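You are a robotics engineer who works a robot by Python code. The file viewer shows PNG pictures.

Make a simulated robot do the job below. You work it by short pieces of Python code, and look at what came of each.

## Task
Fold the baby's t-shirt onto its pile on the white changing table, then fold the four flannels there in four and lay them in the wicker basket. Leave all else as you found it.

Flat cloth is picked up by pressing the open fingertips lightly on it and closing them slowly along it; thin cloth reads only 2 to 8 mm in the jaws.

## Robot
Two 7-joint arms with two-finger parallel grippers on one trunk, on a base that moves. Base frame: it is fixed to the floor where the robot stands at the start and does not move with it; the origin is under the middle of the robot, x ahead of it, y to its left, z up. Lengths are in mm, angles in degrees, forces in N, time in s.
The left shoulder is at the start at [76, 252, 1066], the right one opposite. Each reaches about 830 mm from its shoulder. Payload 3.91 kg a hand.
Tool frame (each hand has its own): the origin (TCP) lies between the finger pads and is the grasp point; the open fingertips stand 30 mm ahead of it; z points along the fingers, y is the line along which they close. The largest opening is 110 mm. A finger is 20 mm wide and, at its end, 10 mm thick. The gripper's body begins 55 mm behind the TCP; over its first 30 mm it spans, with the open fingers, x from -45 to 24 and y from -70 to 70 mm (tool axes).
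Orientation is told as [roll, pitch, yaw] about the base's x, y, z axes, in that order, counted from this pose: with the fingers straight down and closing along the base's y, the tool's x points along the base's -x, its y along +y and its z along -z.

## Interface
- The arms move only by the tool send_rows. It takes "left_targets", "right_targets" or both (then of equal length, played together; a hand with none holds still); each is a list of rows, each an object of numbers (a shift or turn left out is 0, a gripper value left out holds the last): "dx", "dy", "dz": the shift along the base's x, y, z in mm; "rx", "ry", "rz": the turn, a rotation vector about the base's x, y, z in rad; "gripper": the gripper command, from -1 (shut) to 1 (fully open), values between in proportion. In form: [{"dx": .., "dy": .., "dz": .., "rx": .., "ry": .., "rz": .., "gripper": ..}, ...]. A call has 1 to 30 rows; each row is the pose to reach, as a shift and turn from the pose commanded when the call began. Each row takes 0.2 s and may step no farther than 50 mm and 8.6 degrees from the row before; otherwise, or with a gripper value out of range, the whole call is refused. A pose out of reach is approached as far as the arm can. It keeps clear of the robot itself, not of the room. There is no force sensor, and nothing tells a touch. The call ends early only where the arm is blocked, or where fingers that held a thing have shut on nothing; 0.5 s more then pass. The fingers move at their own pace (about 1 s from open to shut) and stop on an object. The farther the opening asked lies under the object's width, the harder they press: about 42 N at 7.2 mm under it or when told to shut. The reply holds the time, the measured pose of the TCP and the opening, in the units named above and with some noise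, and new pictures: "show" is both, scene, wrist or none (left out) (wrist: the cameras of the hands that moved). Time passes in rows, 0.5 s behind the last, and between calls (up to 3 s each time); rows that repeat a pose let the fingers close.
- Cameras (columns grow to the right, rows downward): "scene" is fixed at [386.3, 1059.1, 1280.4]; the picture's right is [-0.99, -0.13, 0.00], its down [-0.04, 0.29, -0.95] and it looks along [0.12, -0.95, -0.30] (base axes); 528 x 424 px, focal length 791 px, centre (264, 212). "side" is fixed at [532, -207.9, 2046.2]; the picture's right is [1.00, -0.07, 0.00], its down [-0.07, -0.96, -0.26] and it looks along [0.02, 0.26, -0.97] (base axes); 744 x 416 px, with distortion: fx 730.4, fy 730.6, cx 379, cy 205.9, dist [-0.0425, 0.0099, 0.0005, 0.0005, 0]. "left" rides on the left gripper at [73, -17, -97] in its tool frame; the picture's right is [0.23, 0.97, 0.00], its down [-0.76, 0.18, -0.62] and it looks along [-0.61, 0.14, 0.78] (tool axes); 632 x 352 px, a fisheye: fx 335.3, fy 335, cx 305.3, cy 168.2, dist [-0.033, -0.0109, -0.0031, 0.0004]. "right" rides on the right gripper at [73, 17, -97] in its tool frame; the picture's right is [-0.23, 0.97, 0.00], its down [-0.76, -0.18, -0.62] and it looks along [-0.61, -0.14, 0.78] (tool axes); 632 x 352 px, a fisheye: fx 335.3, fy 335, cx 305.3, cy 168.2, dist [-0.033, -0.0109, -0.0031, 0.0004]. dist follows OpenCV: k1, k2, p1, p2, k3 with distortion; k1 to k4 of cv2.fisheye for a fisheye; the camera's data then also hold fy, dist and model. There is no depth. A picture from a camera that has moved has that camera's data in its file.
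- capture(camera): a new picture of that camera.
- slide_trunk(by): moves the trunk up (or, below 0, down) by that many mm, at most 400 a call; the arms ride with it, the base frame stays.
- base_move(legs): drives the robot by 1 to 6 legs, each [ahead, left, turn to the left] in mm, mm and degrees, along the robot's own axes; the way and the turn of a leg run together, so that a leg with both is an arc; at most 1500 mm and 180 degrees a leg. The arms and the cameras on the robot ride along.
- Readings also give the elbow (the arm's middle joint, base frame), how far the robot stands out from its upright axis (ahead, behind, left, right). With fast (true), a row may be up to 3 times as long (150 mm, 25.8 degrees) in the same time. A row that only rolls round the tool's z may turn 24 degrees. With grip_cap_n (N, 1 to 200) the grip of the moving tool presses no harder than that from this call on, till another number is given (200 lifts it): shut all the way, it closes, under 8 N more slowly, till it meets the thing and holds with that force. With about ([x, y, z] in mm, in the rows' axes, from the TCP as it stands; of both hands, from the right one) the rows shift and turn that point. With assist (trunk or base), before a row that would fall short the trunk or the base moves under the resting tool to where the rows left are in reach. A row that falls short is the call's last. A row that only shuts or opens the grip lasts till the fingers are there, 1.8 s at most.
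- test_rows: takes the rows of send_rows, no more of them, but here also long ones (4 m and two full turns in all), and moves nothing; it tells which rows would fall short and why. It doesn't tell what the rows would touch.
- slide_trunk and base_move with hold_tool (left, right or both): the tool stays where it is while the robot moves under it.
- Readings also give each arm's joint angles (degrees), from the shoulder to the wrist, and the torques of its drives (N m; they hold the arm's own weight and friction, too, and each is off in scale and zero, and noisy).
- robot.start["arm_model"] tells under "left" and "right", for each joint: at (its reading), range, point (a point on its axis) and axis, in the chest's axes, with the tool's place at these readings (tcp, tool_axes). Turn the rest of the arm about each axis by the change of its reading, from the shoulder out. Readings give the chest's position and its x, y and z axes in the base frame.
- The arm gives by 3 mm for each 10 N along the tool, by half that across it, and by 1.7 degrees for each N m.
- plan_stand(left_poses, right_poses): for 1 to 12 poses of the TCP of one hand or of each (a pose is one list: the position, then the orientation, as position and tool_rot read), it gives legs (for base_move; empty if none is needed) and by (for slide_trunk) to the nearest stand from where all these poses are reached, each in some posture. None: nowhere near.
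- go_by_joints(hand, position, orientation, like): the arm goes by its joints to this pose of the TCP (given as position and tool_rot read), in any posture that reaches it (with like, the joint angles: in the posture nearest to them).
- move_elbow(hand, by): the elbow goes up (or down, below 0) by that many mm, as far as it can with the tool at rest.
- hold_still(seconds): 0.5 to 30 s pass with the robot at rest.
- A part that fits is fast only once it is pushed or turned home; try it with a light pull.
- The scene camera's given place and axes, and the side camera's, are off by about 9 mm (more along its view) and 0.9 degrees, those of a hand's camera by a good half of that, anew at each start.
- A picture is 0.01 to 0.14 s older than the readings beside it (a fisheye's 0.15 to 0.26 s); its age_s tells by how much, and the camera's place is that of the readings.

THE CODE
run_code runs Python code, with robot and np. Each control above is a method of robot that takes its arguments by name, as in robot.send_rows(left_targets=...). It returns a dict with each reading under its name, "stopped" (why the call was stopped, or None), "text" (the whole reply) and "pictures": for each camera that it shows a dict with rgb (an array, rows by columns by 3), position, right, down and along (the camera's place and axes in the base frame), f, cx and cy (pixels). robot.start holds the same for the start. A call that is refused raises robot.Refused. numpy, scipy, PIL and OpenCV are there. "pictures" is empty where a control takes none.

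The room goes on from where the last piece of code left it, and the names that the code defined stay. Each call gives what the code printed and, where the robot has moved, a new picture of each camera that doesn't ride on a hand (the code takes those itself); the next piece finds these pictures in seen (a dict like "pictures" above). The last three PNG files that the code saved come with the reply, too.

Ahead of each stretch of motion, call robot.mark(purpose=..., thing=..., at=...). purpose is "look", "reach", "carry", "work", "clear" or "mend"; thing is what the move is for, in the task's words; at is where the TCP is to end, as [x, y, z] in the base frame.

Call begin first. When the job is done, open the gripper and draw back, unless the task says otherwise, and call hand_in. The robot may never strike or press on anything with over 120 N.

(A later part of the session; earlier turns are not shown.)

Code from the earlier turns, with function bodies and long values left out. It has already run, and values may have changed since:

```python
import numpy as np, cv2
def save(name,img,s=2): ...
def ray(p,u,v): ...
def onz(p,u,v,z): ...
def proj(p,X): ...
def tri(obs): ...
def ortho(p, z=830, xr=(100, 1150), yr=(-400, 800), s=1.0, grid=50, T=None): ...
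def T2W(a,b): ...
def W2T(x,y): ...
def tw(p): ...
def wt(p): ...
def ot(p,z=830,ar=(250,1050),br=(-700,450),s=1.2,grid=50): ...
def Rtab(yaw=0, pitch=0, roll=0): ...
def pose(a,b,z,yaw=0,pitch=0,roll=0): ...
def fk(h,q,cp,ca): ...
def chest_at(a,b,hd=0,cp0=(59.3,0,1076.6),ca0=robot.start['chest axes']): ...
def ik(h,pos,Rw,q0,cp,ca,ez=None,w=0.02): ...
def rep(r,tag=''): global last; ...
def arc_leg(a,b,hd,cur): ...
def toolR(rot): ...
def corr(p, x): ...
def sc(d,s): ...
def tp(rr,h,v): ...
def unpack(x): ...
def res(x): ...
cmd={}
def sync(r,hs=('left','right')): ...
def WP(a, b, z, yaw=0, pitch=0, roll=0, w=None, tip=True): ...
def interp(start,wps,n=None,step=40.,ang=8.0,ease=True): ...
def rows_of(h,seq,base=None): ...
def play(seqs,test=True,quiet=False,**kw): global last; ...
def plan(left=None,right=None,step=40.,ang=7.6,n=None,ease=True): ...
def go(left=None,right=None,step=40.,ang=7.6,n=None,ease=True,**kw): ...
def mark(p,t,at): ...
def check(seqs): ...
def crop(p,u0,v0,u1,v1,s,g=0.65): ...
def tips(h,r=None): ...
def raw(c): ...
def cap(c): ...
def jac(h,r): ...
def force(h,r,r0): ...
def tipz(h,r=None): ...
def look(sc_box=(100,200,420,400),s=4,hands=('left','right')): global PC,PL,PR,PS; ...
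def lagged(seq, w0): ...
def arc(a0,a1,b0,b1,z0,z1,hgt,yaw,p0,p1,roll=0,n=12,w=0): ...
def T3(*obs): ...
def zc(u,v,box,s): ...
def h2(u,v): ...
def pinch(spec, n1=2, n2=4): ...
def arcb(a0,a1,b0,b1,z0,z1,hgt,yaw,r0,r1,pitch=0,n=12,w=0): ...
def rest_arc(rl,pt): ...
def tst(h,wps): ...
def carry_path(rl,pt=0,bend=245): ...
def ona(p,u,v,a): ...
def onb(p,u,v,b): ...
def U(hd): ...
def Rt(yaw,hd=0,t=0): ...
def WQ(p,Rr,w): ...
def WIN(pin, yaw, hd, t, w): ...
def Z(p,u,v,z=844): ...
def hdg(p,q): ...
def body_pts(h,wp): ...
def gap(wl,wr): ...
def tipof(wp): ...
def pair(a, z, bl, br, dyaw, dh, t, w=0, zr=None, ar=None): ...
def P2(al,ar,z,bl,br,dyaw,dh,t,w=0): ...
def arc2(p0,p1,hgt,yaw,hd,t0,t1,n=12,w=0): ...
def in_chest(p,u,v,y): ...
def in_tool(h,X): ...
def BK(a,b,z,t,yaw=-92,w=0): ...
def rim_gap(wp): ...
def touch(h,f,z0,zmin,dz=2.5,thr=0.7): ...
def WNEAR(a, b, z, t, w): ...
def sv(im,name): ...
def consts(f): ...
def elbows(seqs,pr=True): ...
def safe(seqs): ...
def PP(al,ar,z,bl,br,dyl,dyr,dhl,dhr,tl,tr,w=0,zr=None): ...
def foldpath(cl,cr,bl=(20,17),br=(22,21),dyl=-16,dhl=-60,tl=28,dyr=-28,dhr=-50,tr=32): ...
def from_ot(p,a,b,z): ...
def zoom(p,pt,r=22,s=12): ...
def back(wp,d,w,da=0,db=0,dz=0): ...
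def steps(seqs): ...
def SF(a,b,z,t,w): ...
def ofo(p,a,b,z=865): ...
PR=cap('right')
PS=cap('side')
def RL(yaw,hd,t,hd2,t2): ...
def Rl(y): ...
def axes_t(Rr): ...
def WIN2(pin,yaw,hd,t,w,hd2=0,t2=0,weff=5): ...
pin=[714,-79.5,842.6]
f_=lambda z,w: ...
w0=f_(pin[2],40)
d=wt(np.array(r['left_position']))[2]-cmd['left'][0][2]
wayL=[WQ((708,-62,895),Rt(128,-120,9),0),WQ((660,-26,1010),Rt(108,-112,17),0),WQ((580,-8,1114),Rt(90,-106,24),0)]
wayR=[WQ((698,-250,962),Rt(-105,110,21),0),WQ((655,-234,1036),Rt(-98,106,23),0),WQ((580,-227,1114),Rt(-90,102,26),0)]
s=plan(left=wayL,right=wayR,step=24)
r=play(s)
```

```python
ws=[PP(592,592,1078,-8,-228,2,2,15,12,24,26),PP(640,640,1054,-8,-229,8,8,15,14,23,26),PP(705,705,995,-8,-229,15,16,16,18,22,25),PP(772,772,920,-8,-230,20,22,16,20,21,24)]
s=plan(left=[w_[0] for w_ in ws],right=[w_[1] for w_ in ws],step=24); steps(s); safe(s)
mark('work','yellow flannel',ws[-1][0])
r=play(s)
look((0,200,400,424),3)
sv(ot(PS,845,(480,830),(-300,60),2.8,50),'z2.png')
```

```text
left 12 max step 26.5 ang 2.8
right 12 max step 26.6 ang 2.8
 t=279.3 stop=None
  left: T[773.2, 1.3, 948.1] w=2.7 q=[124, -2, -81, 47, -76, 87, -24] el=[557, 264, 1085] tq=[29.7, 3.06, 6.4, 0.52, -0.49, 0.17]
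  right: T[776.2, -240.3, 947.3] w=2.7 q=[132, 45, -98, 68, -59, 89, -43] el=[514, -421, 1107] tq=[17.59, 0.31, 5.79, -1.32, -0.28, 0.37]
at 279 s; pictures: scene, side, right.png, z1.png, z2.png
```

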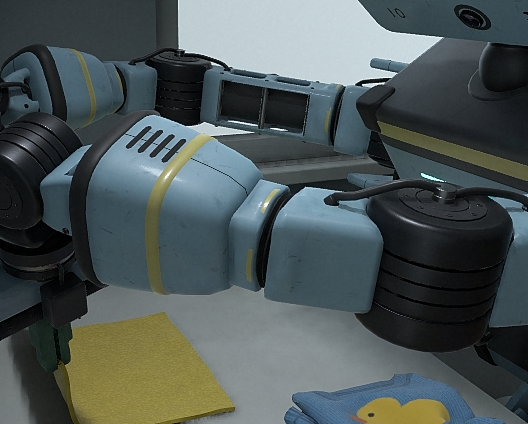

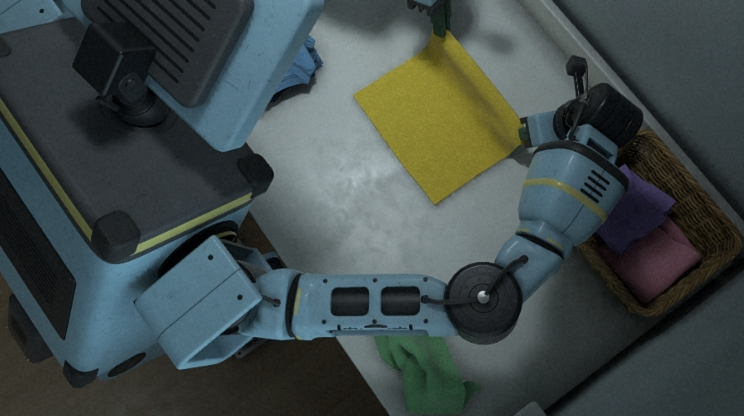

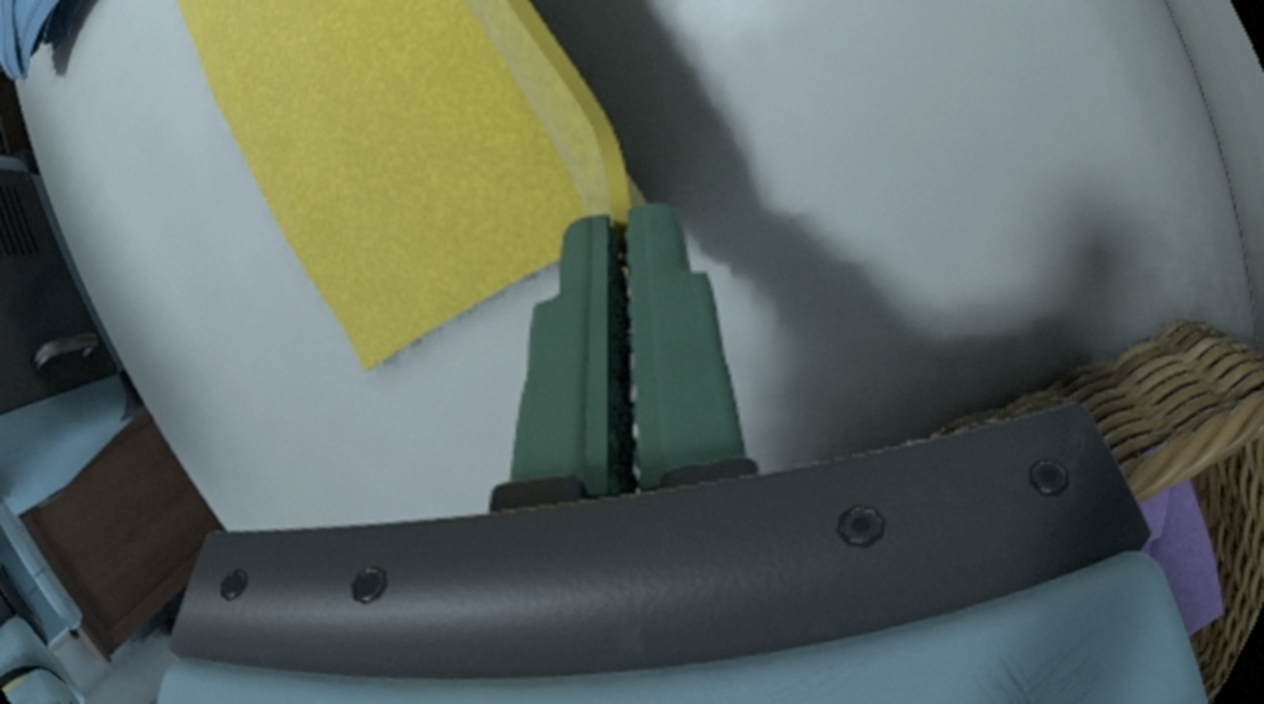

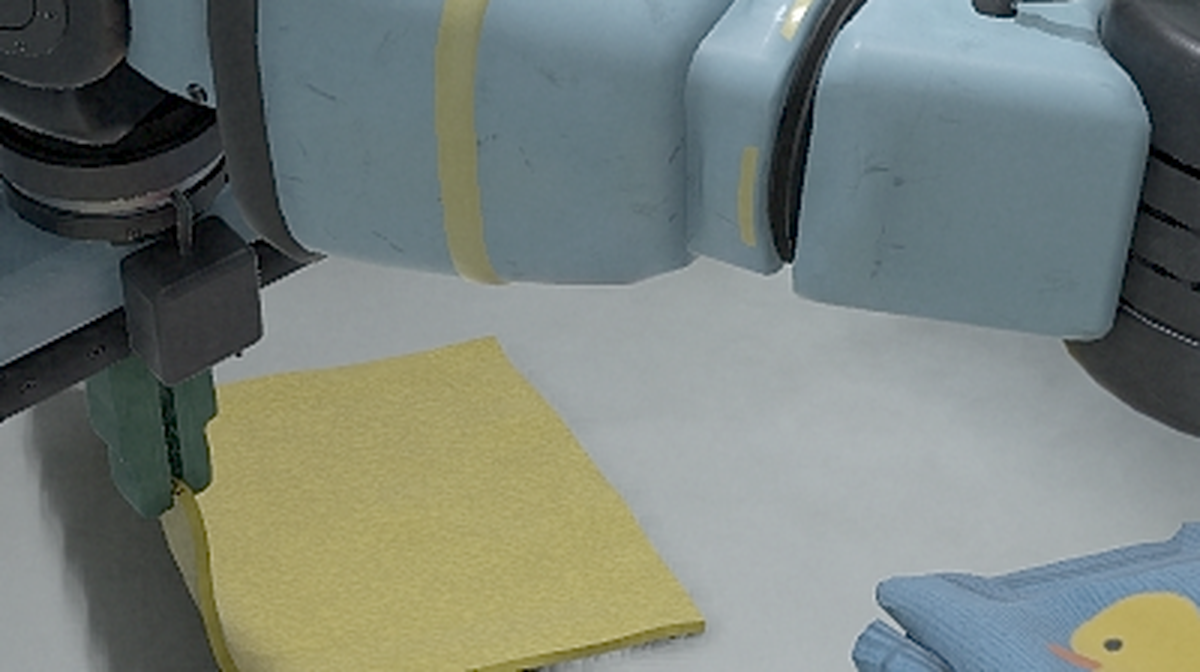

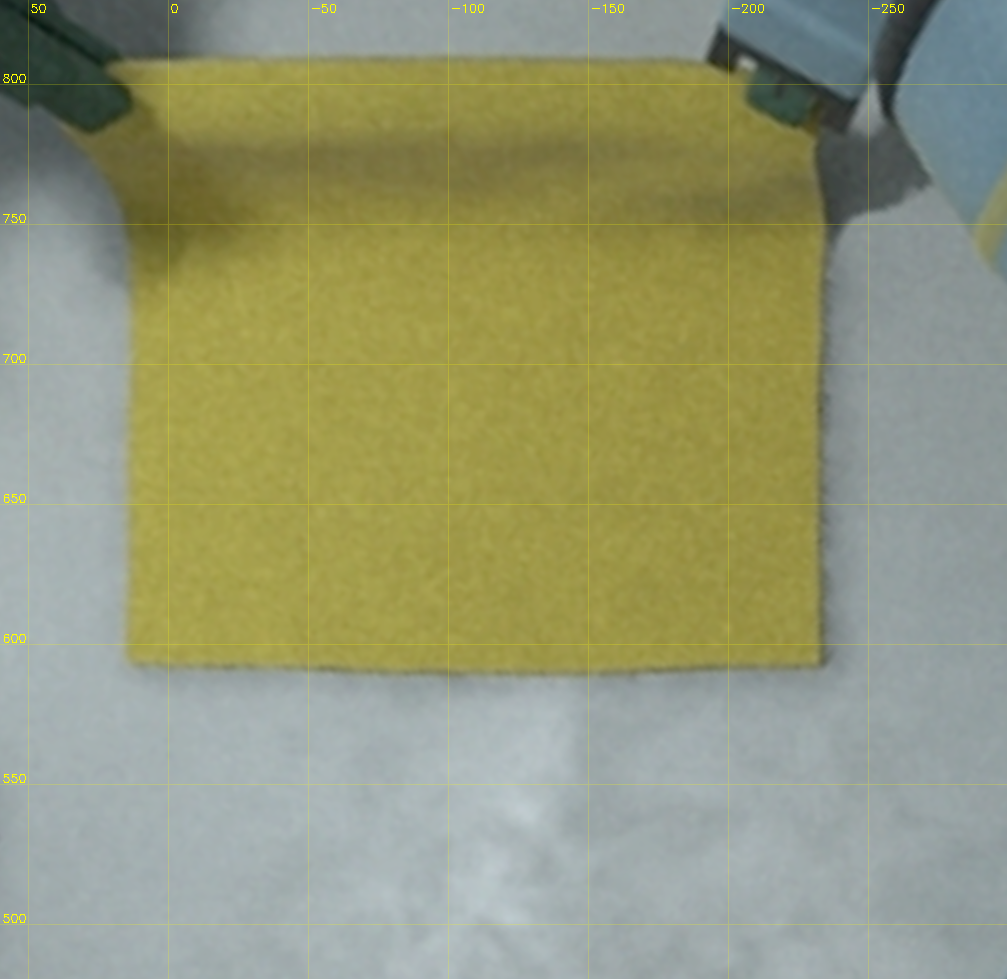

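```python
print(Z(PR,367,370,844.6))
ws=foldpath((594,17),(594,-230),bl=(18,23),br=(12,3),dyl=-22,dhl=-52,tl=28,dyr=-22,dhr=-48,tr=28)
s=plan(left=[w_[0] for w_ in ws],right=[w_[1] for w_ in ws],step=22); steps(s); safe(s)
print(tipof(ws[-1][0]),tipof(ws[-1][1]),min(gap(a_,b_) for a_,b_ in zip(s['left'],s['right'])))
mark('work','yellow flannel',ws[-1][0])
r=play(s)
look((0,200,400,424),3)
```

```text
[ 592.33385168 -226.84260013  844.6       ]
left 11 max step 23.9 ang 6.7
right 11 max step 24.2 ang 7.7
[610.  -6. 863.] [ 604. -227.  863.] 109.1936456325794
 t=282.1 stop=None
  left: T[598.6, 2.4, 890.0] w=2.7 q=[125, 16, -94, 118, -114, 72, -8] el=[549, 365, 1082] tq=[22.06, 2.09, 8.79, -0.14, -0.53, 0.27]
  right: T[593.4, -235.2, 889.7] w=2.3 q=[129, 83, -99, 138, -99, 61, -52] el=[340, -540, 1069] tq=[8.06, -0.58, 5.8, -0.75, -0.43, 0.17]
at 282 s; pictures: scene, side, left.png, right.png, z1.png
```

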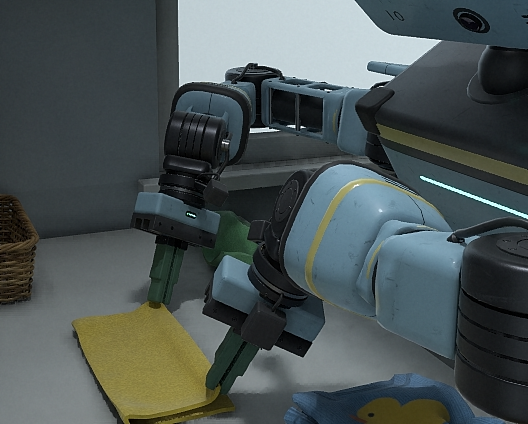

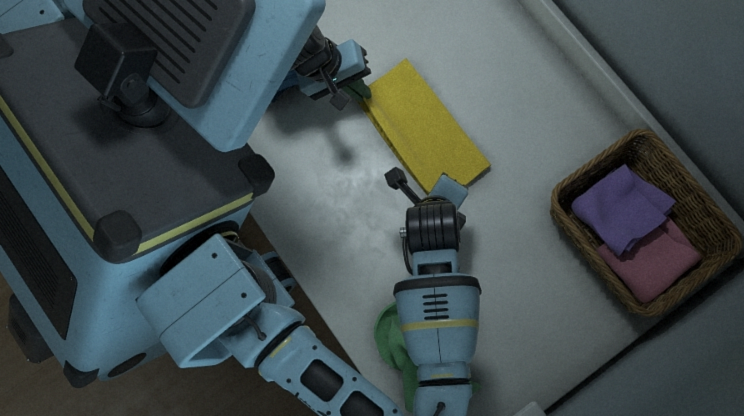

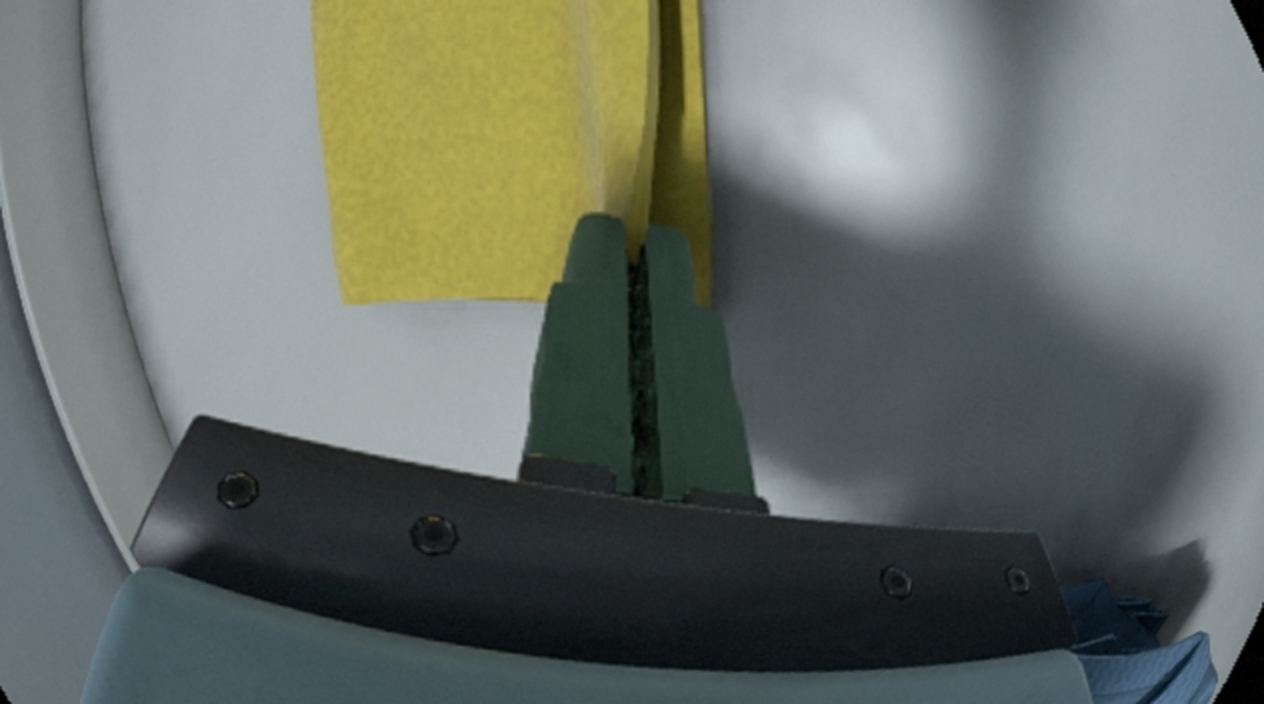

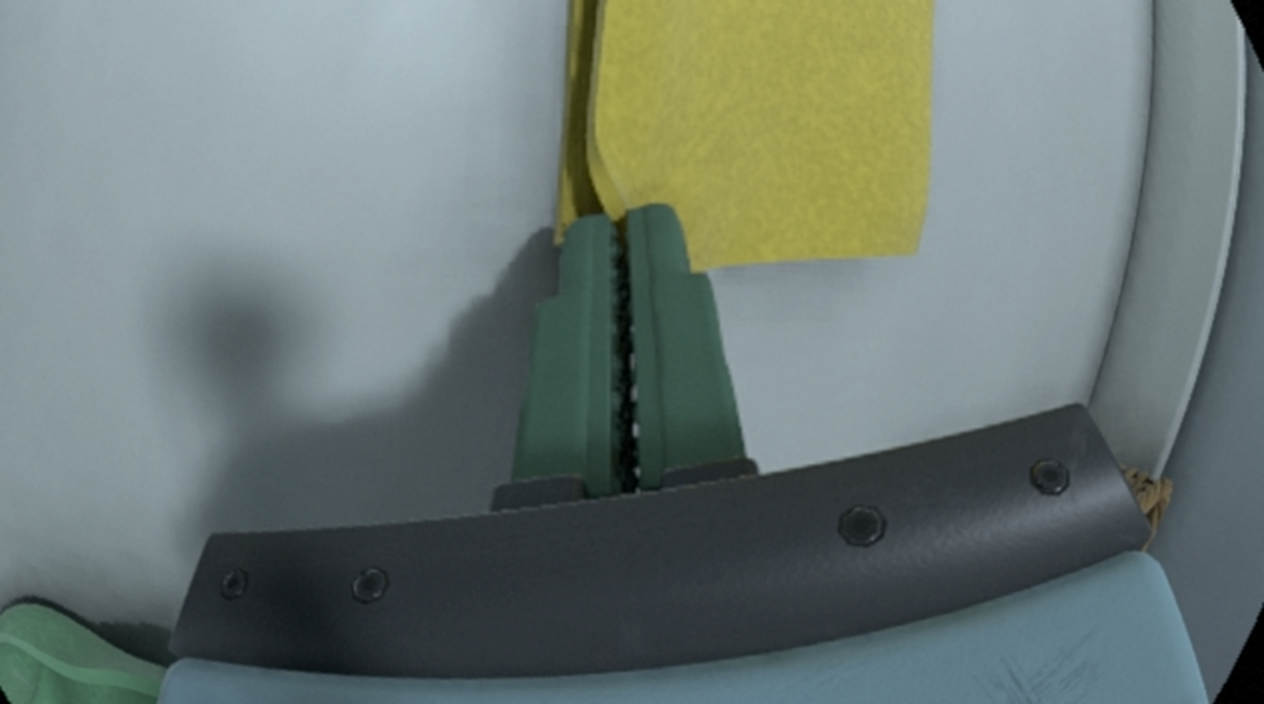

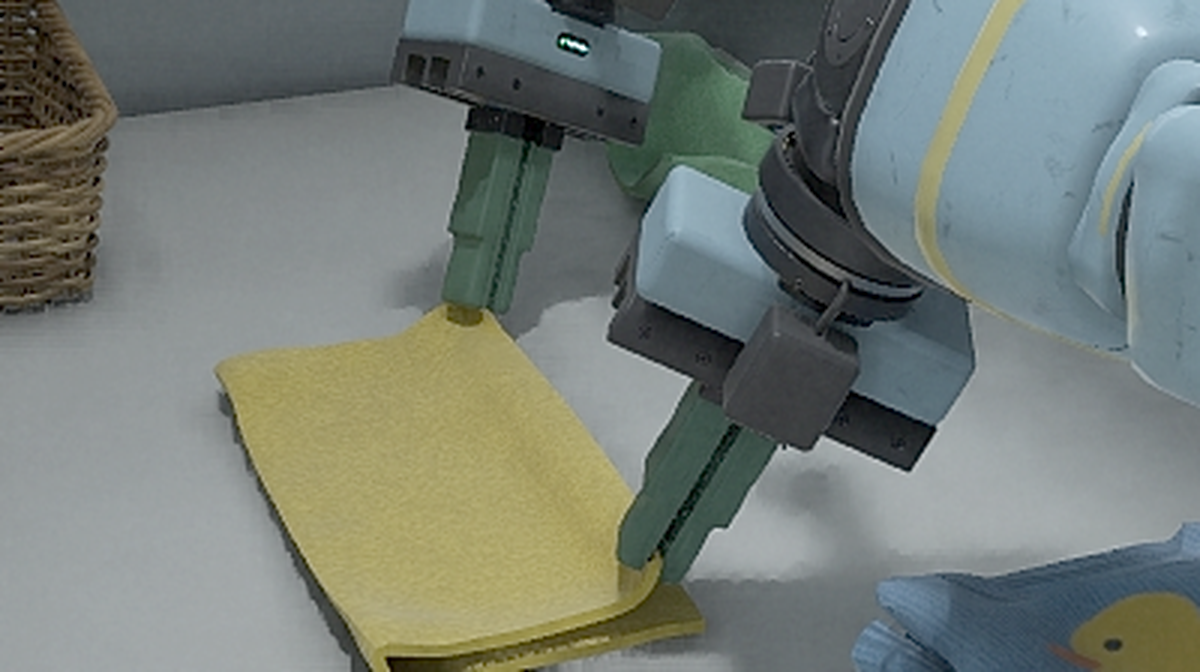

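```python
l0,r0=cmd['left'],cmd['right']
relL=[back(l0,0,0,-4,0,-1),back(l0,0,14,-6,1,-1),back(l0,3,20,-9,2,0),back(l0,20,22,-10,3,2)]
relR=[back(r0,0,0,-3,0,-1),back(r0,0,14,-5,-1,-1),back(r0,3,20,-7,-2,0),back(r0,20,22,-8,-3,2)]
wayL=[WQ((595,20,925),Rt(72,-45,20),26),WQ((610,130,990),Rt(82,-70,14),36),WQ((625,245,1010),Rt(90,-90,14),44)]
wayR=[WQ((600,-238,912),Rt(-55,50,20),28),WQ((630,-230,925),Rt(-28,70,12),36),WQ((655,-220,910),Rt(-2,88,10),41)]
sL=relL+interp(relL[-1],wayL,11); sR=relR+interp(relR[-1],wayR,11)
s={'left':sL,'right':sR}
steps(s); safe(s)
print(gap(wayL[-1],WQ((655,-15,872),Rt(-2,88,-27),0)),gap(wayL[-1],WQ((655,45,870),Rt(-2,88,-11),24)))
mark('reach','yellow flannel',wayR[-1])
r=play(s)
look((0,240,300,424),4,hands=('right',))
sv(ot(PR,850,(560,760),(-280,60),3,20),'z2.png')
```

```text
left 15 max step 32.2 ang 5.0
right 15 max step 19.4 ang 7.0
60.071970047134954 48.452500273579375
 t=285.7 stop=None
  left: T[623.9, 252.2, 1039.5] w=44.1 q=[134, 49, -77, 107, -68, 96, -30] el=[446, 529, 1121] tq=[21.36, -1.64, 8.99, -1.27, -0.09, -0.16]
  right: T[654.8, -225.4, 939.0] w=40.7 q=[134, 62, -94, 112, -77, 86, -125] el=[447, -486, 1101] tq=[13.08, -1.17, 7.18, -0.36, 0.01, -0.22]
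at 286 s; pictures: scene, side, right.png, z1.png, z2.png
```

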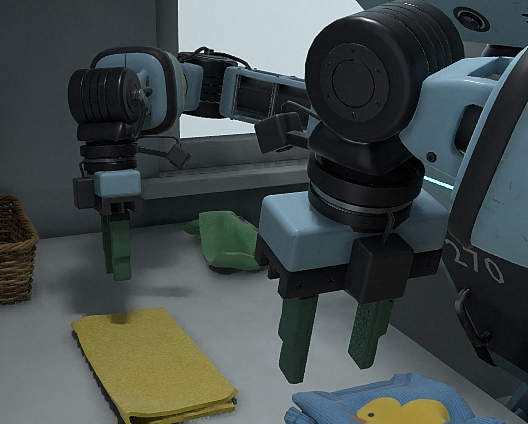

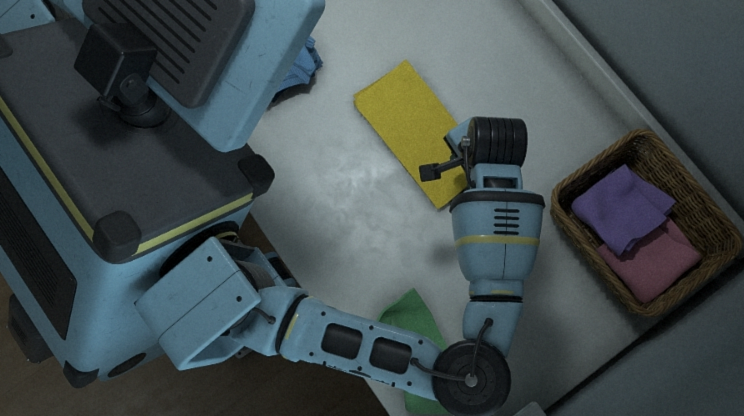

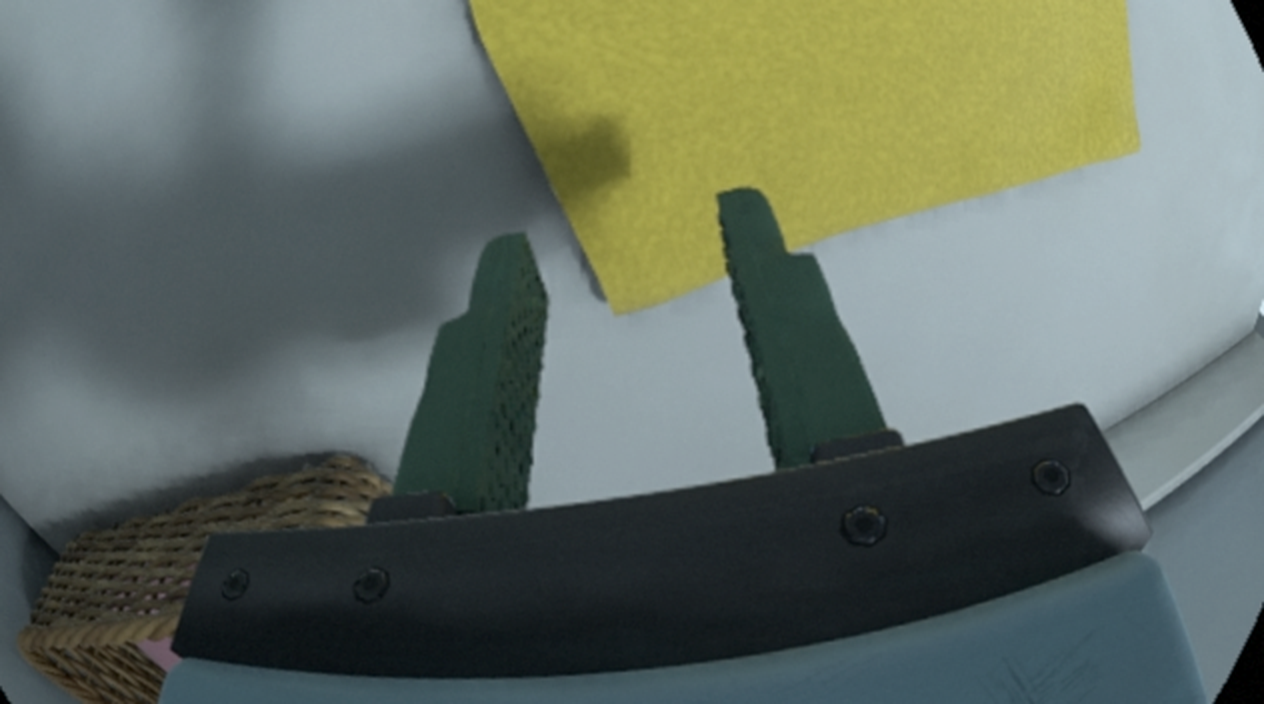

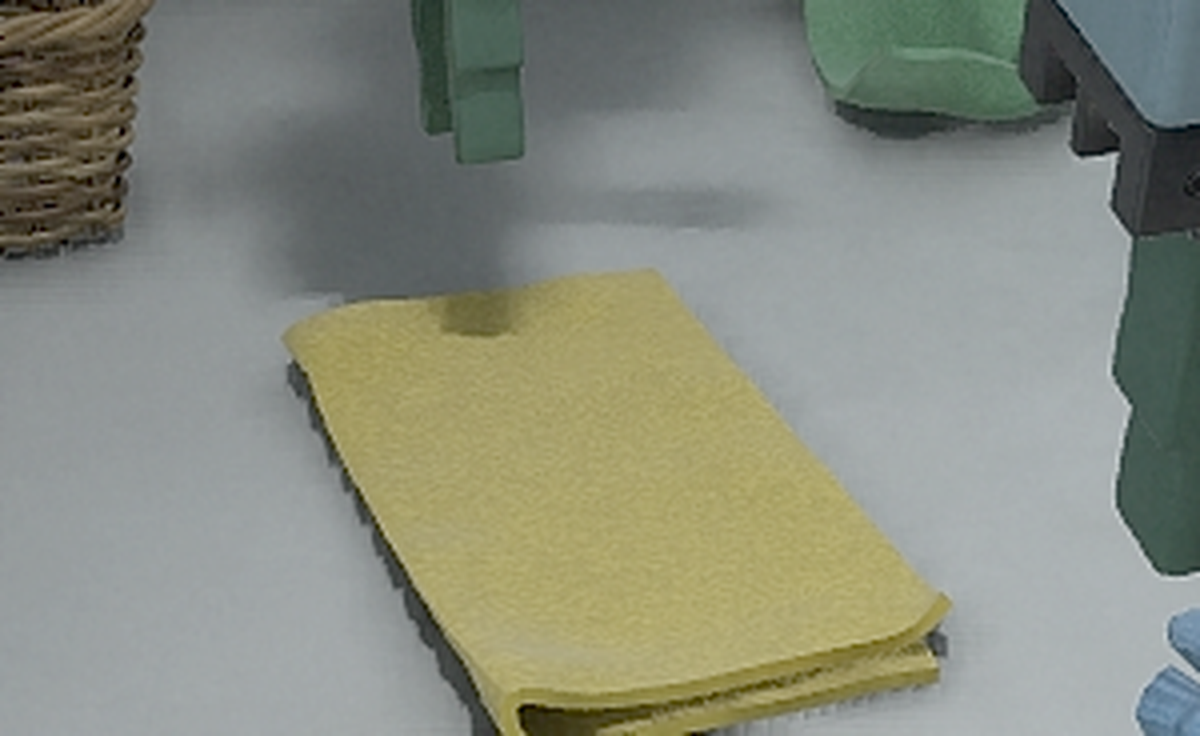

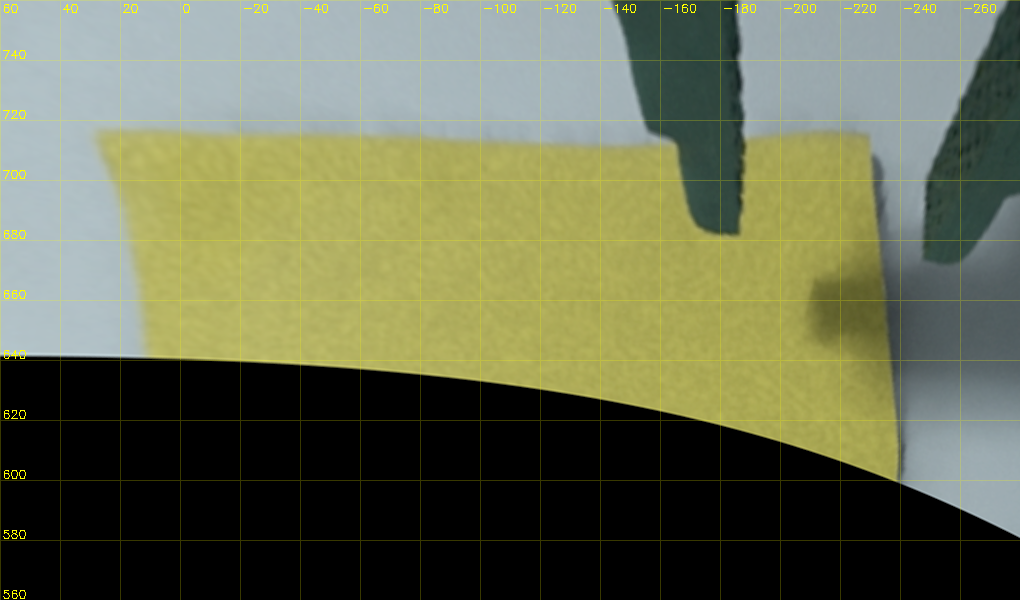

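```python
pin=[648,-199,847.4]; Y,HD=0,90
w0=WIN(pin,Y,HD,9,46); up=WIN([648,-199,866],Y,HD,9,46)
mark('reach','yellow flannel',w0)
r=play({'right':interp(cmd['right'],[up],2,ease=False)+interp(up,[w0],3)})
d=wt(np.array(r['right_position']))[2]-cmd['right'][0][2]; print('deflection',d)
if d>0.6:
    r=play({'right':lagged(interp(cmd['right'],[WIN(pin,Y,HD,10,0)],6,ease=False),46)})
look((40,260,260,424),5,hands=('right',))
```

```text
t=287.0 stop=None
  left: T[623.7, 252.2, 1039.6] w=44.1 q=[134, 49, -77, 107, -68, 96, -30] el=[446, 529, 1121] tq=[20.26, -1.1, 9.07, -1.33, 0.07, -0.14]
  right: T[647.8, -225.7, 875.0] w=45.6 q=[128, 62, -98, 114, -83, 79, -126] el=[446, -489, 1081] tq=[11.89, -1.19, 6.17, -0.45, 0.01, -0.26]
deflection 1.5673424780711684
 t=293.6 stop=None
  left: T[623.6, 252.2, 1039.5] w=44.1 q=[134, 49, -77, 107, -68, 96, -30] el=[446, 529, 1121] tq=[20.18, -1.43, 8.78, -1.27, 0.08, -0.19]
  right: T[648.4, -206.6, 878.5] w=8.4 q=[128, 60, -97, 114, -83, 79, -123] el=[457, -481, 1081] tq=[12.0, -1.36, 5.66, 0.37, 0.06, -0.31]
at 294 s; pictures: scene, side, right.png, z1.png
```

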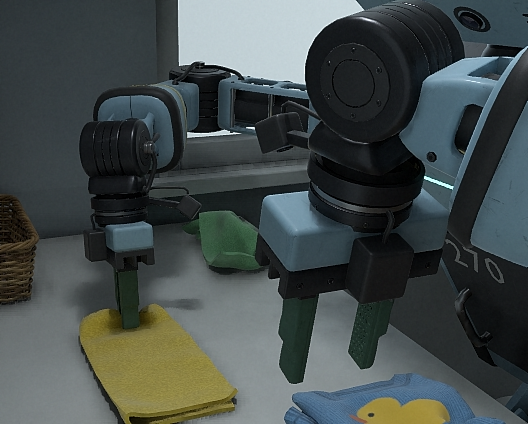

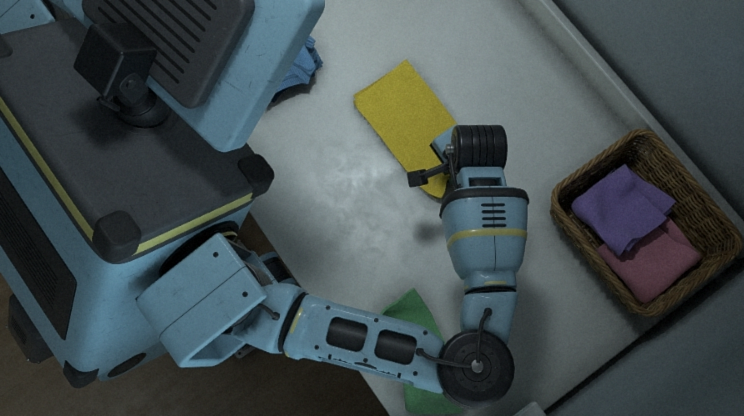

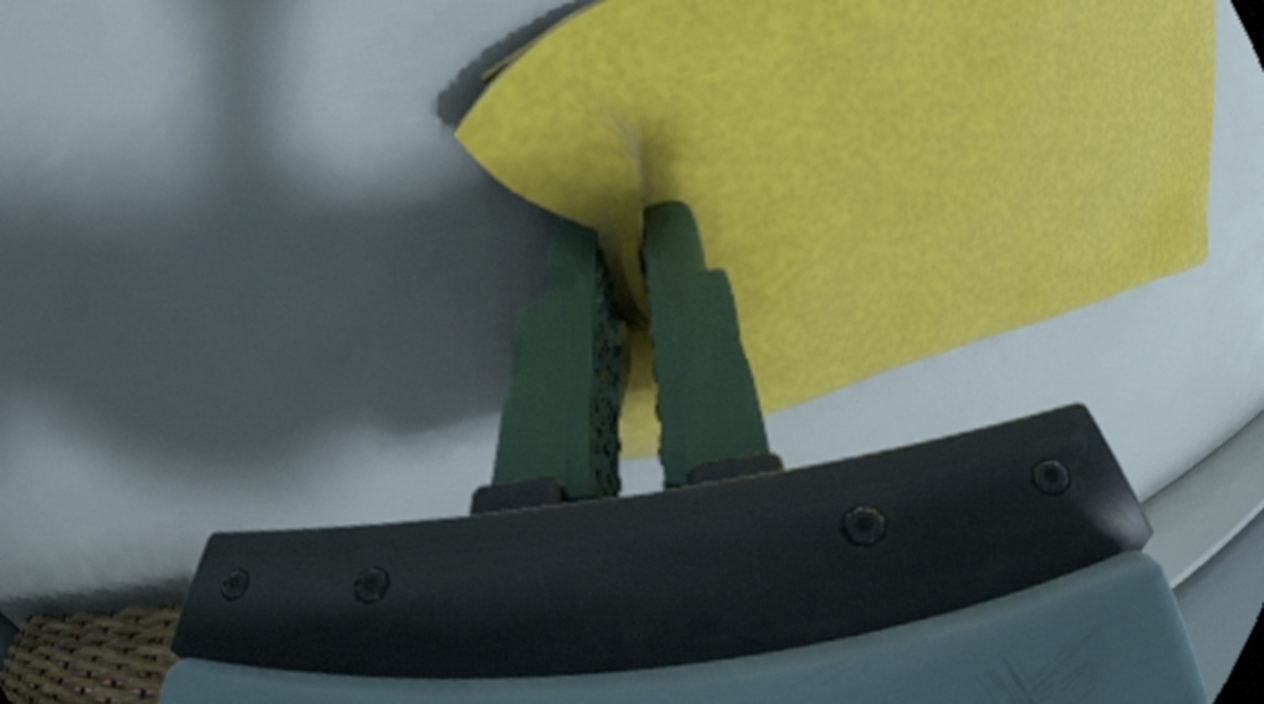

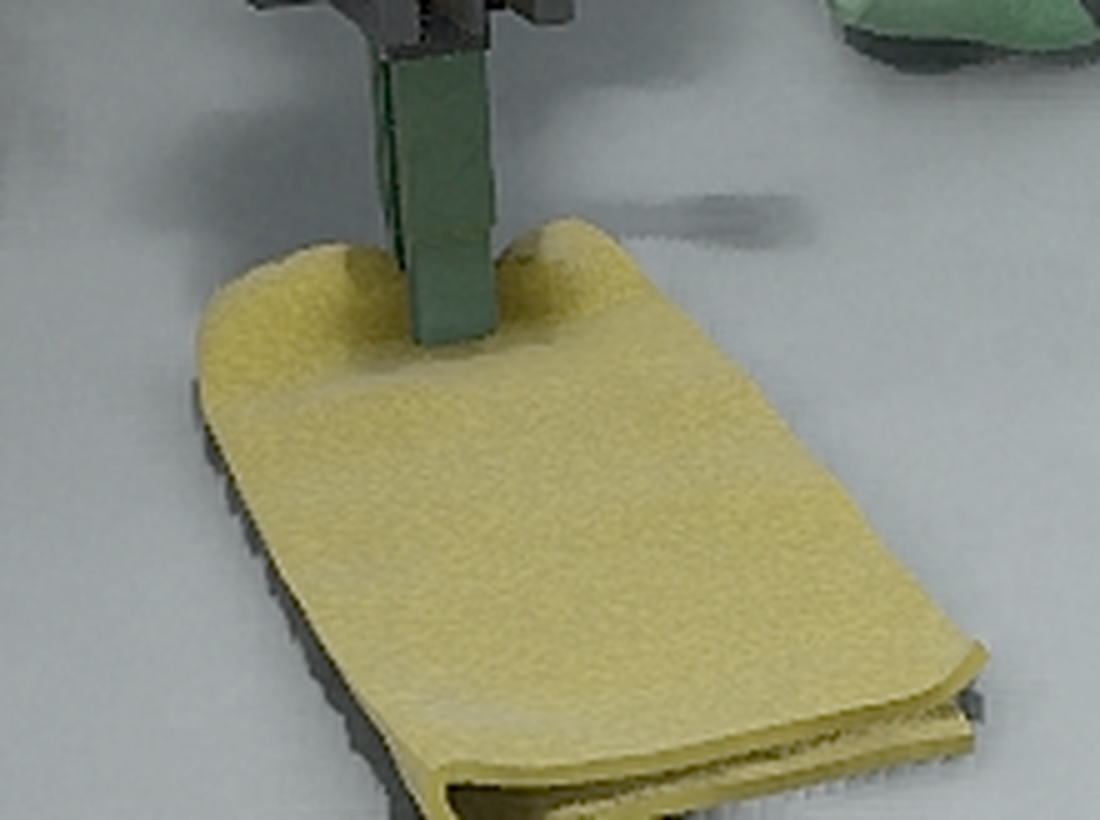

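```python
p0=tipof(cmd['right'])
arcs=arc2(p0,(649,-14,872),78,Y,HD,10,-27,14)
s={'right':arcs[:5]}; steps(s); safe({'right':arcs})
mark('work','yellow flannel',arcs[-1])
r=play(s)
look((40,240,260,424),5,hands=('right',))
```

```text
right 5 max step 22.1 ang 2.6
 t=295.1 stop=None
  left: T[623.9, 252.0, 1039.4] w=44.1 q=[134, 49, -77, 107, -68, 96, -30] el=[446, 529, 1121] tq=[20.02, -0.81, 8.71, -1.11, 0.09, -0.23]
  right: T[647.8, -146.7, 956.1] w=4.6 q=[138, 44, -96, 111, -78, 94, -111] el=[513, -414, 1133] tq=[14.53, -0.88, 6.89, -1.24, -0.07, -0.01]
at 295 s; pictures: scene, side, right.png, z1.png
```

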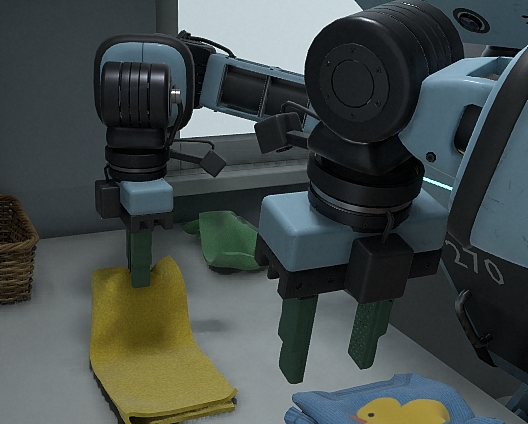

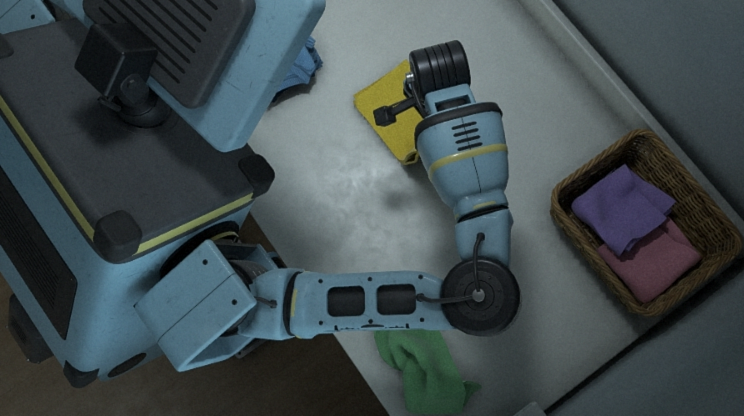

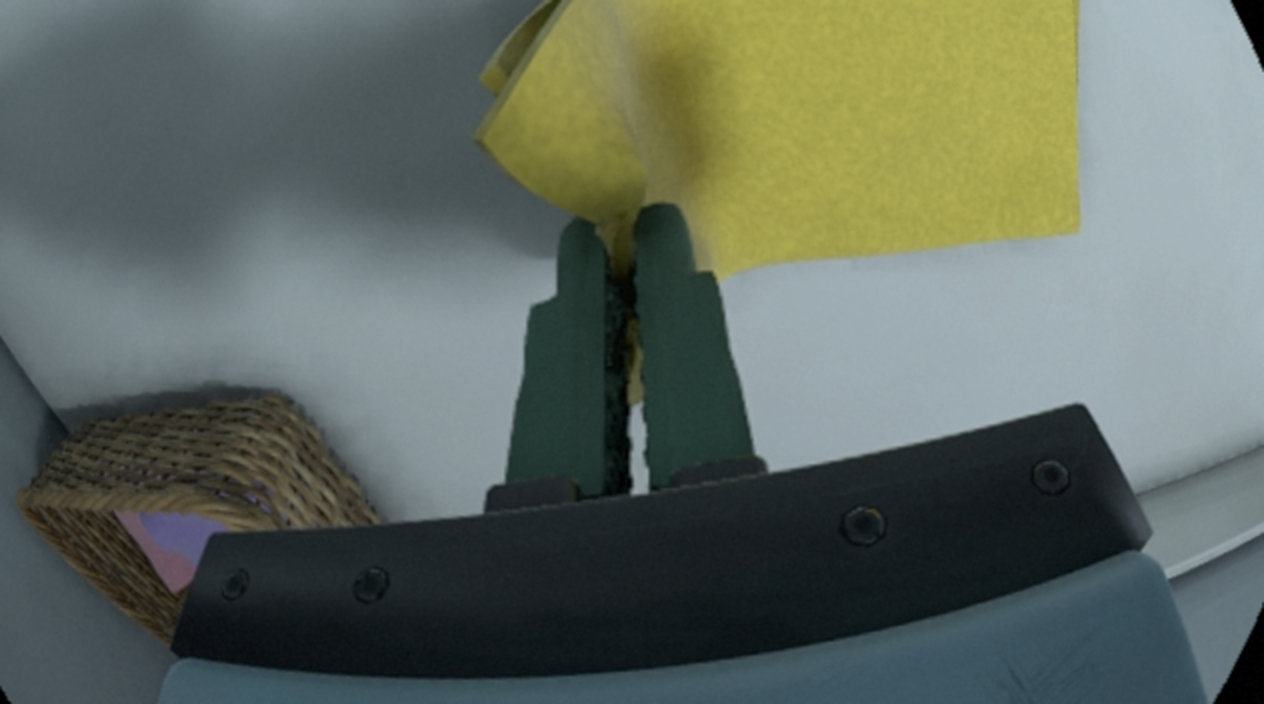

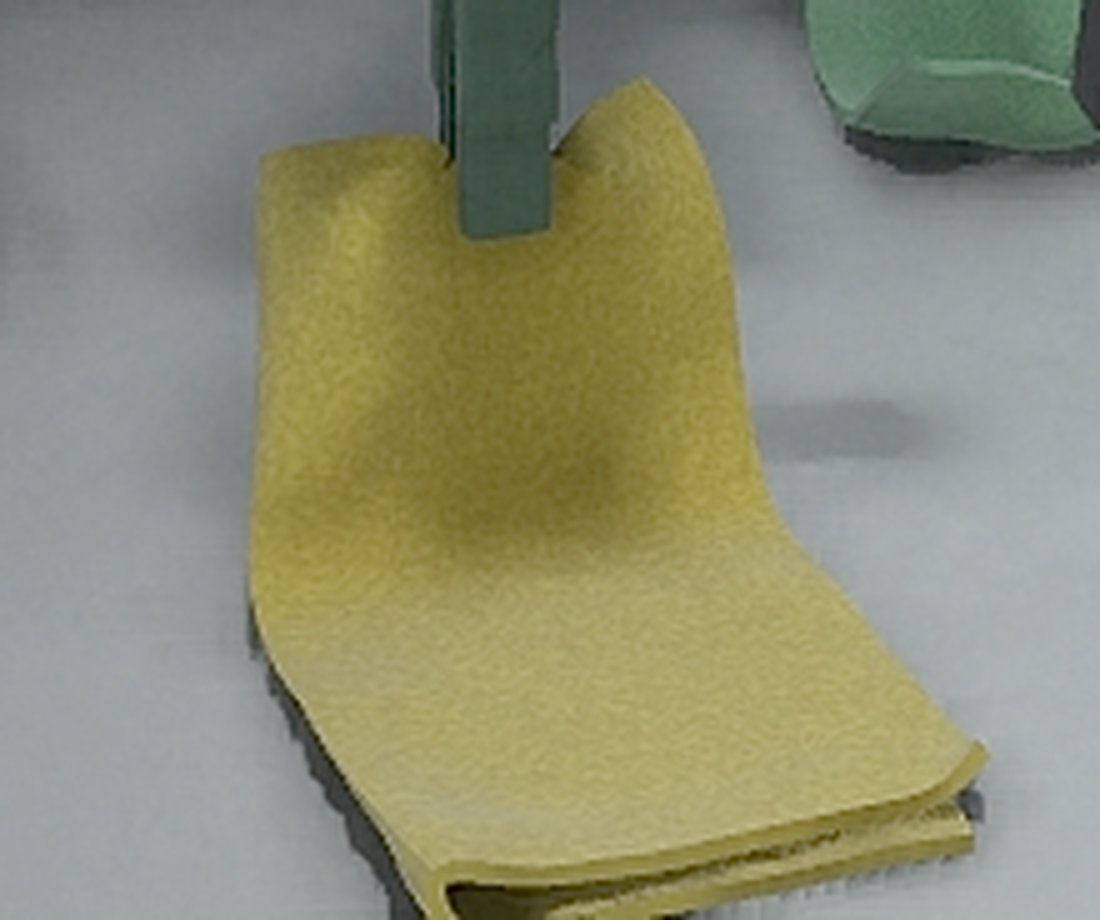

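```python
s={'right':arcs[5:]}; steps(s)
r=play(s)
look((40,240,300,424),4.5,hands=('right',))
```

```text
right 9 max step 22.5 ang 2.6
 t=297.4 stop=None
  left: T[624.0, 252.3, 1039.2] w=44.1 q=[134, 49, -77, 107, -68, 96, -30] el=[446, 529, 1121] tq=[20.16, -0.53, 8.99, -1.62, -0.03, -0.18]
  right: T[649.6, 0.2, 898.9] w=4.6 q=[137, 6, -109, 88, -78, 100, -99] el=[575, -205, 1145] tq=[16.94, 2.38, 6.27, -1.42, -0.12, 0.45]
at 297 s; pictures: scene, side, right.png, z1.png
```

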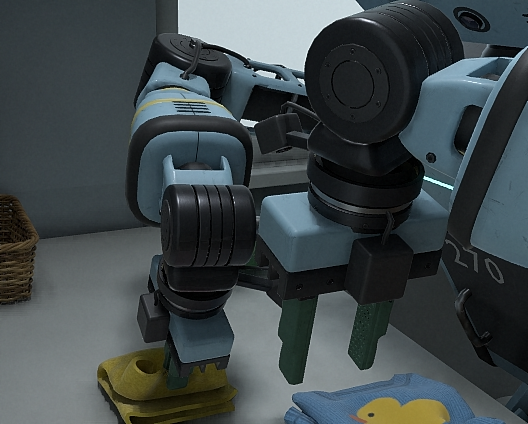

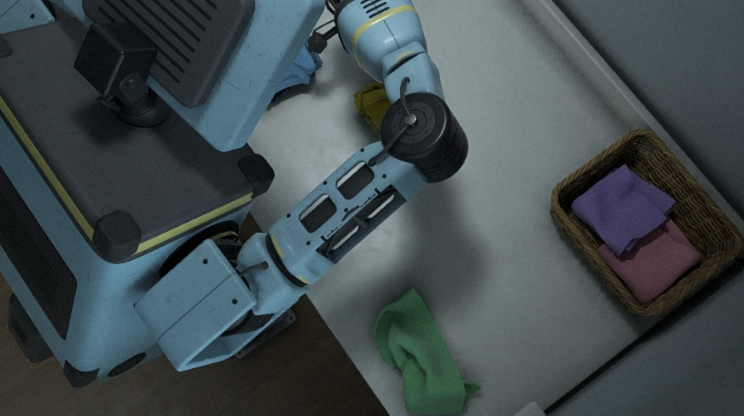

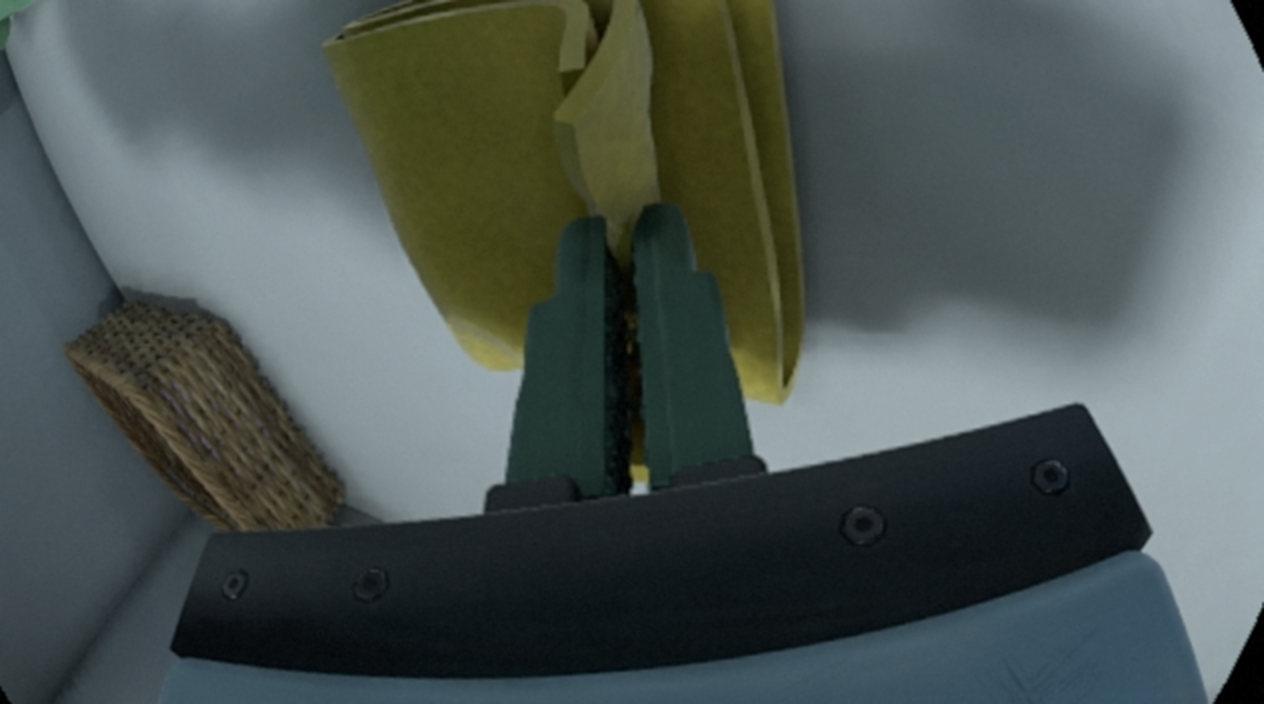

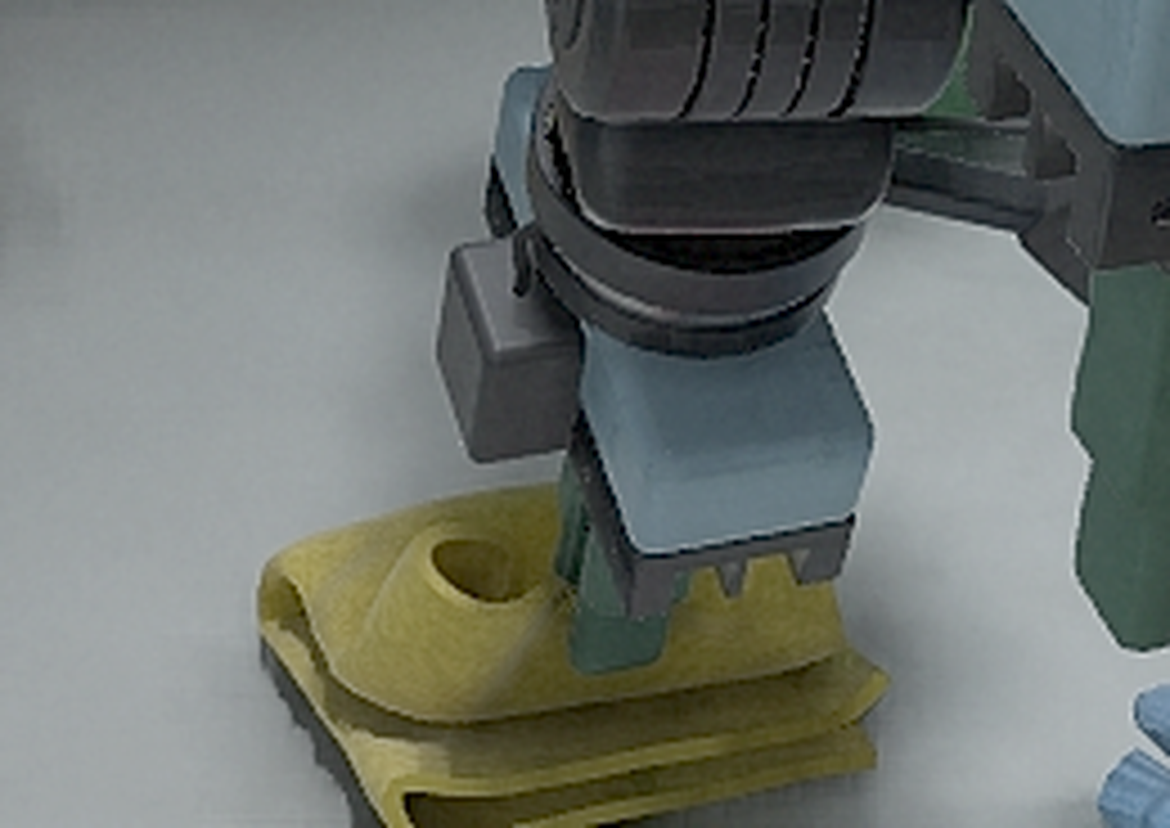

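```python
seq=[SF(649,-13,873,-27,12),SF(649,-10,874,-27,22),SF(650,-2,874,-26,24),SF(651,11,871,-23,24),SF(652,25,868,-19,24),SF(653,38,866,-15,24),SF(653,47,868,-11,26),SF(653,50,884,-7,34),SF(653,36,912,-2,44),SF(653,4,932,3,52),SF(653,-36,938,8,58),SF(653,-72,932,11,60),SF(653,-94,922,12,60)]
s={'right':seq}; steps(s); safe(s); print(min(gap(cmd['left'],w_) for w_ in seq))
mark('work','yellow flannel',seq[6])
r=play(s)
look((40,240,300,424),4.5,hands=('right',))
sv(ot(PR,860,(560,760),(-160,70),4,20),'z2.png')
```

```text
right 13 max step 43.0 ang 5.0
45.275777507735484
 t=300.5 stop=None
  left: T[624.1, 252.4, 1038.7] w=44.1 q=[134, 49, -77, 107, -68, 96, -30] el=[445, 529, 1121] tq=[21.17, -1.94, 9.21, -1.7, 0.19, -0.12]
  right: T[652.6, -100.1, 951.0] w=58.5 q=[135, 44, -94, 110, -75, 80, -111] el=[514, -416, 1121] tq=[15.04, -1.24, 7.28, -1.77, -0.02, -0.16]
at 300 s; pictures: scene, side, right.png, z1.png, z2.png
```

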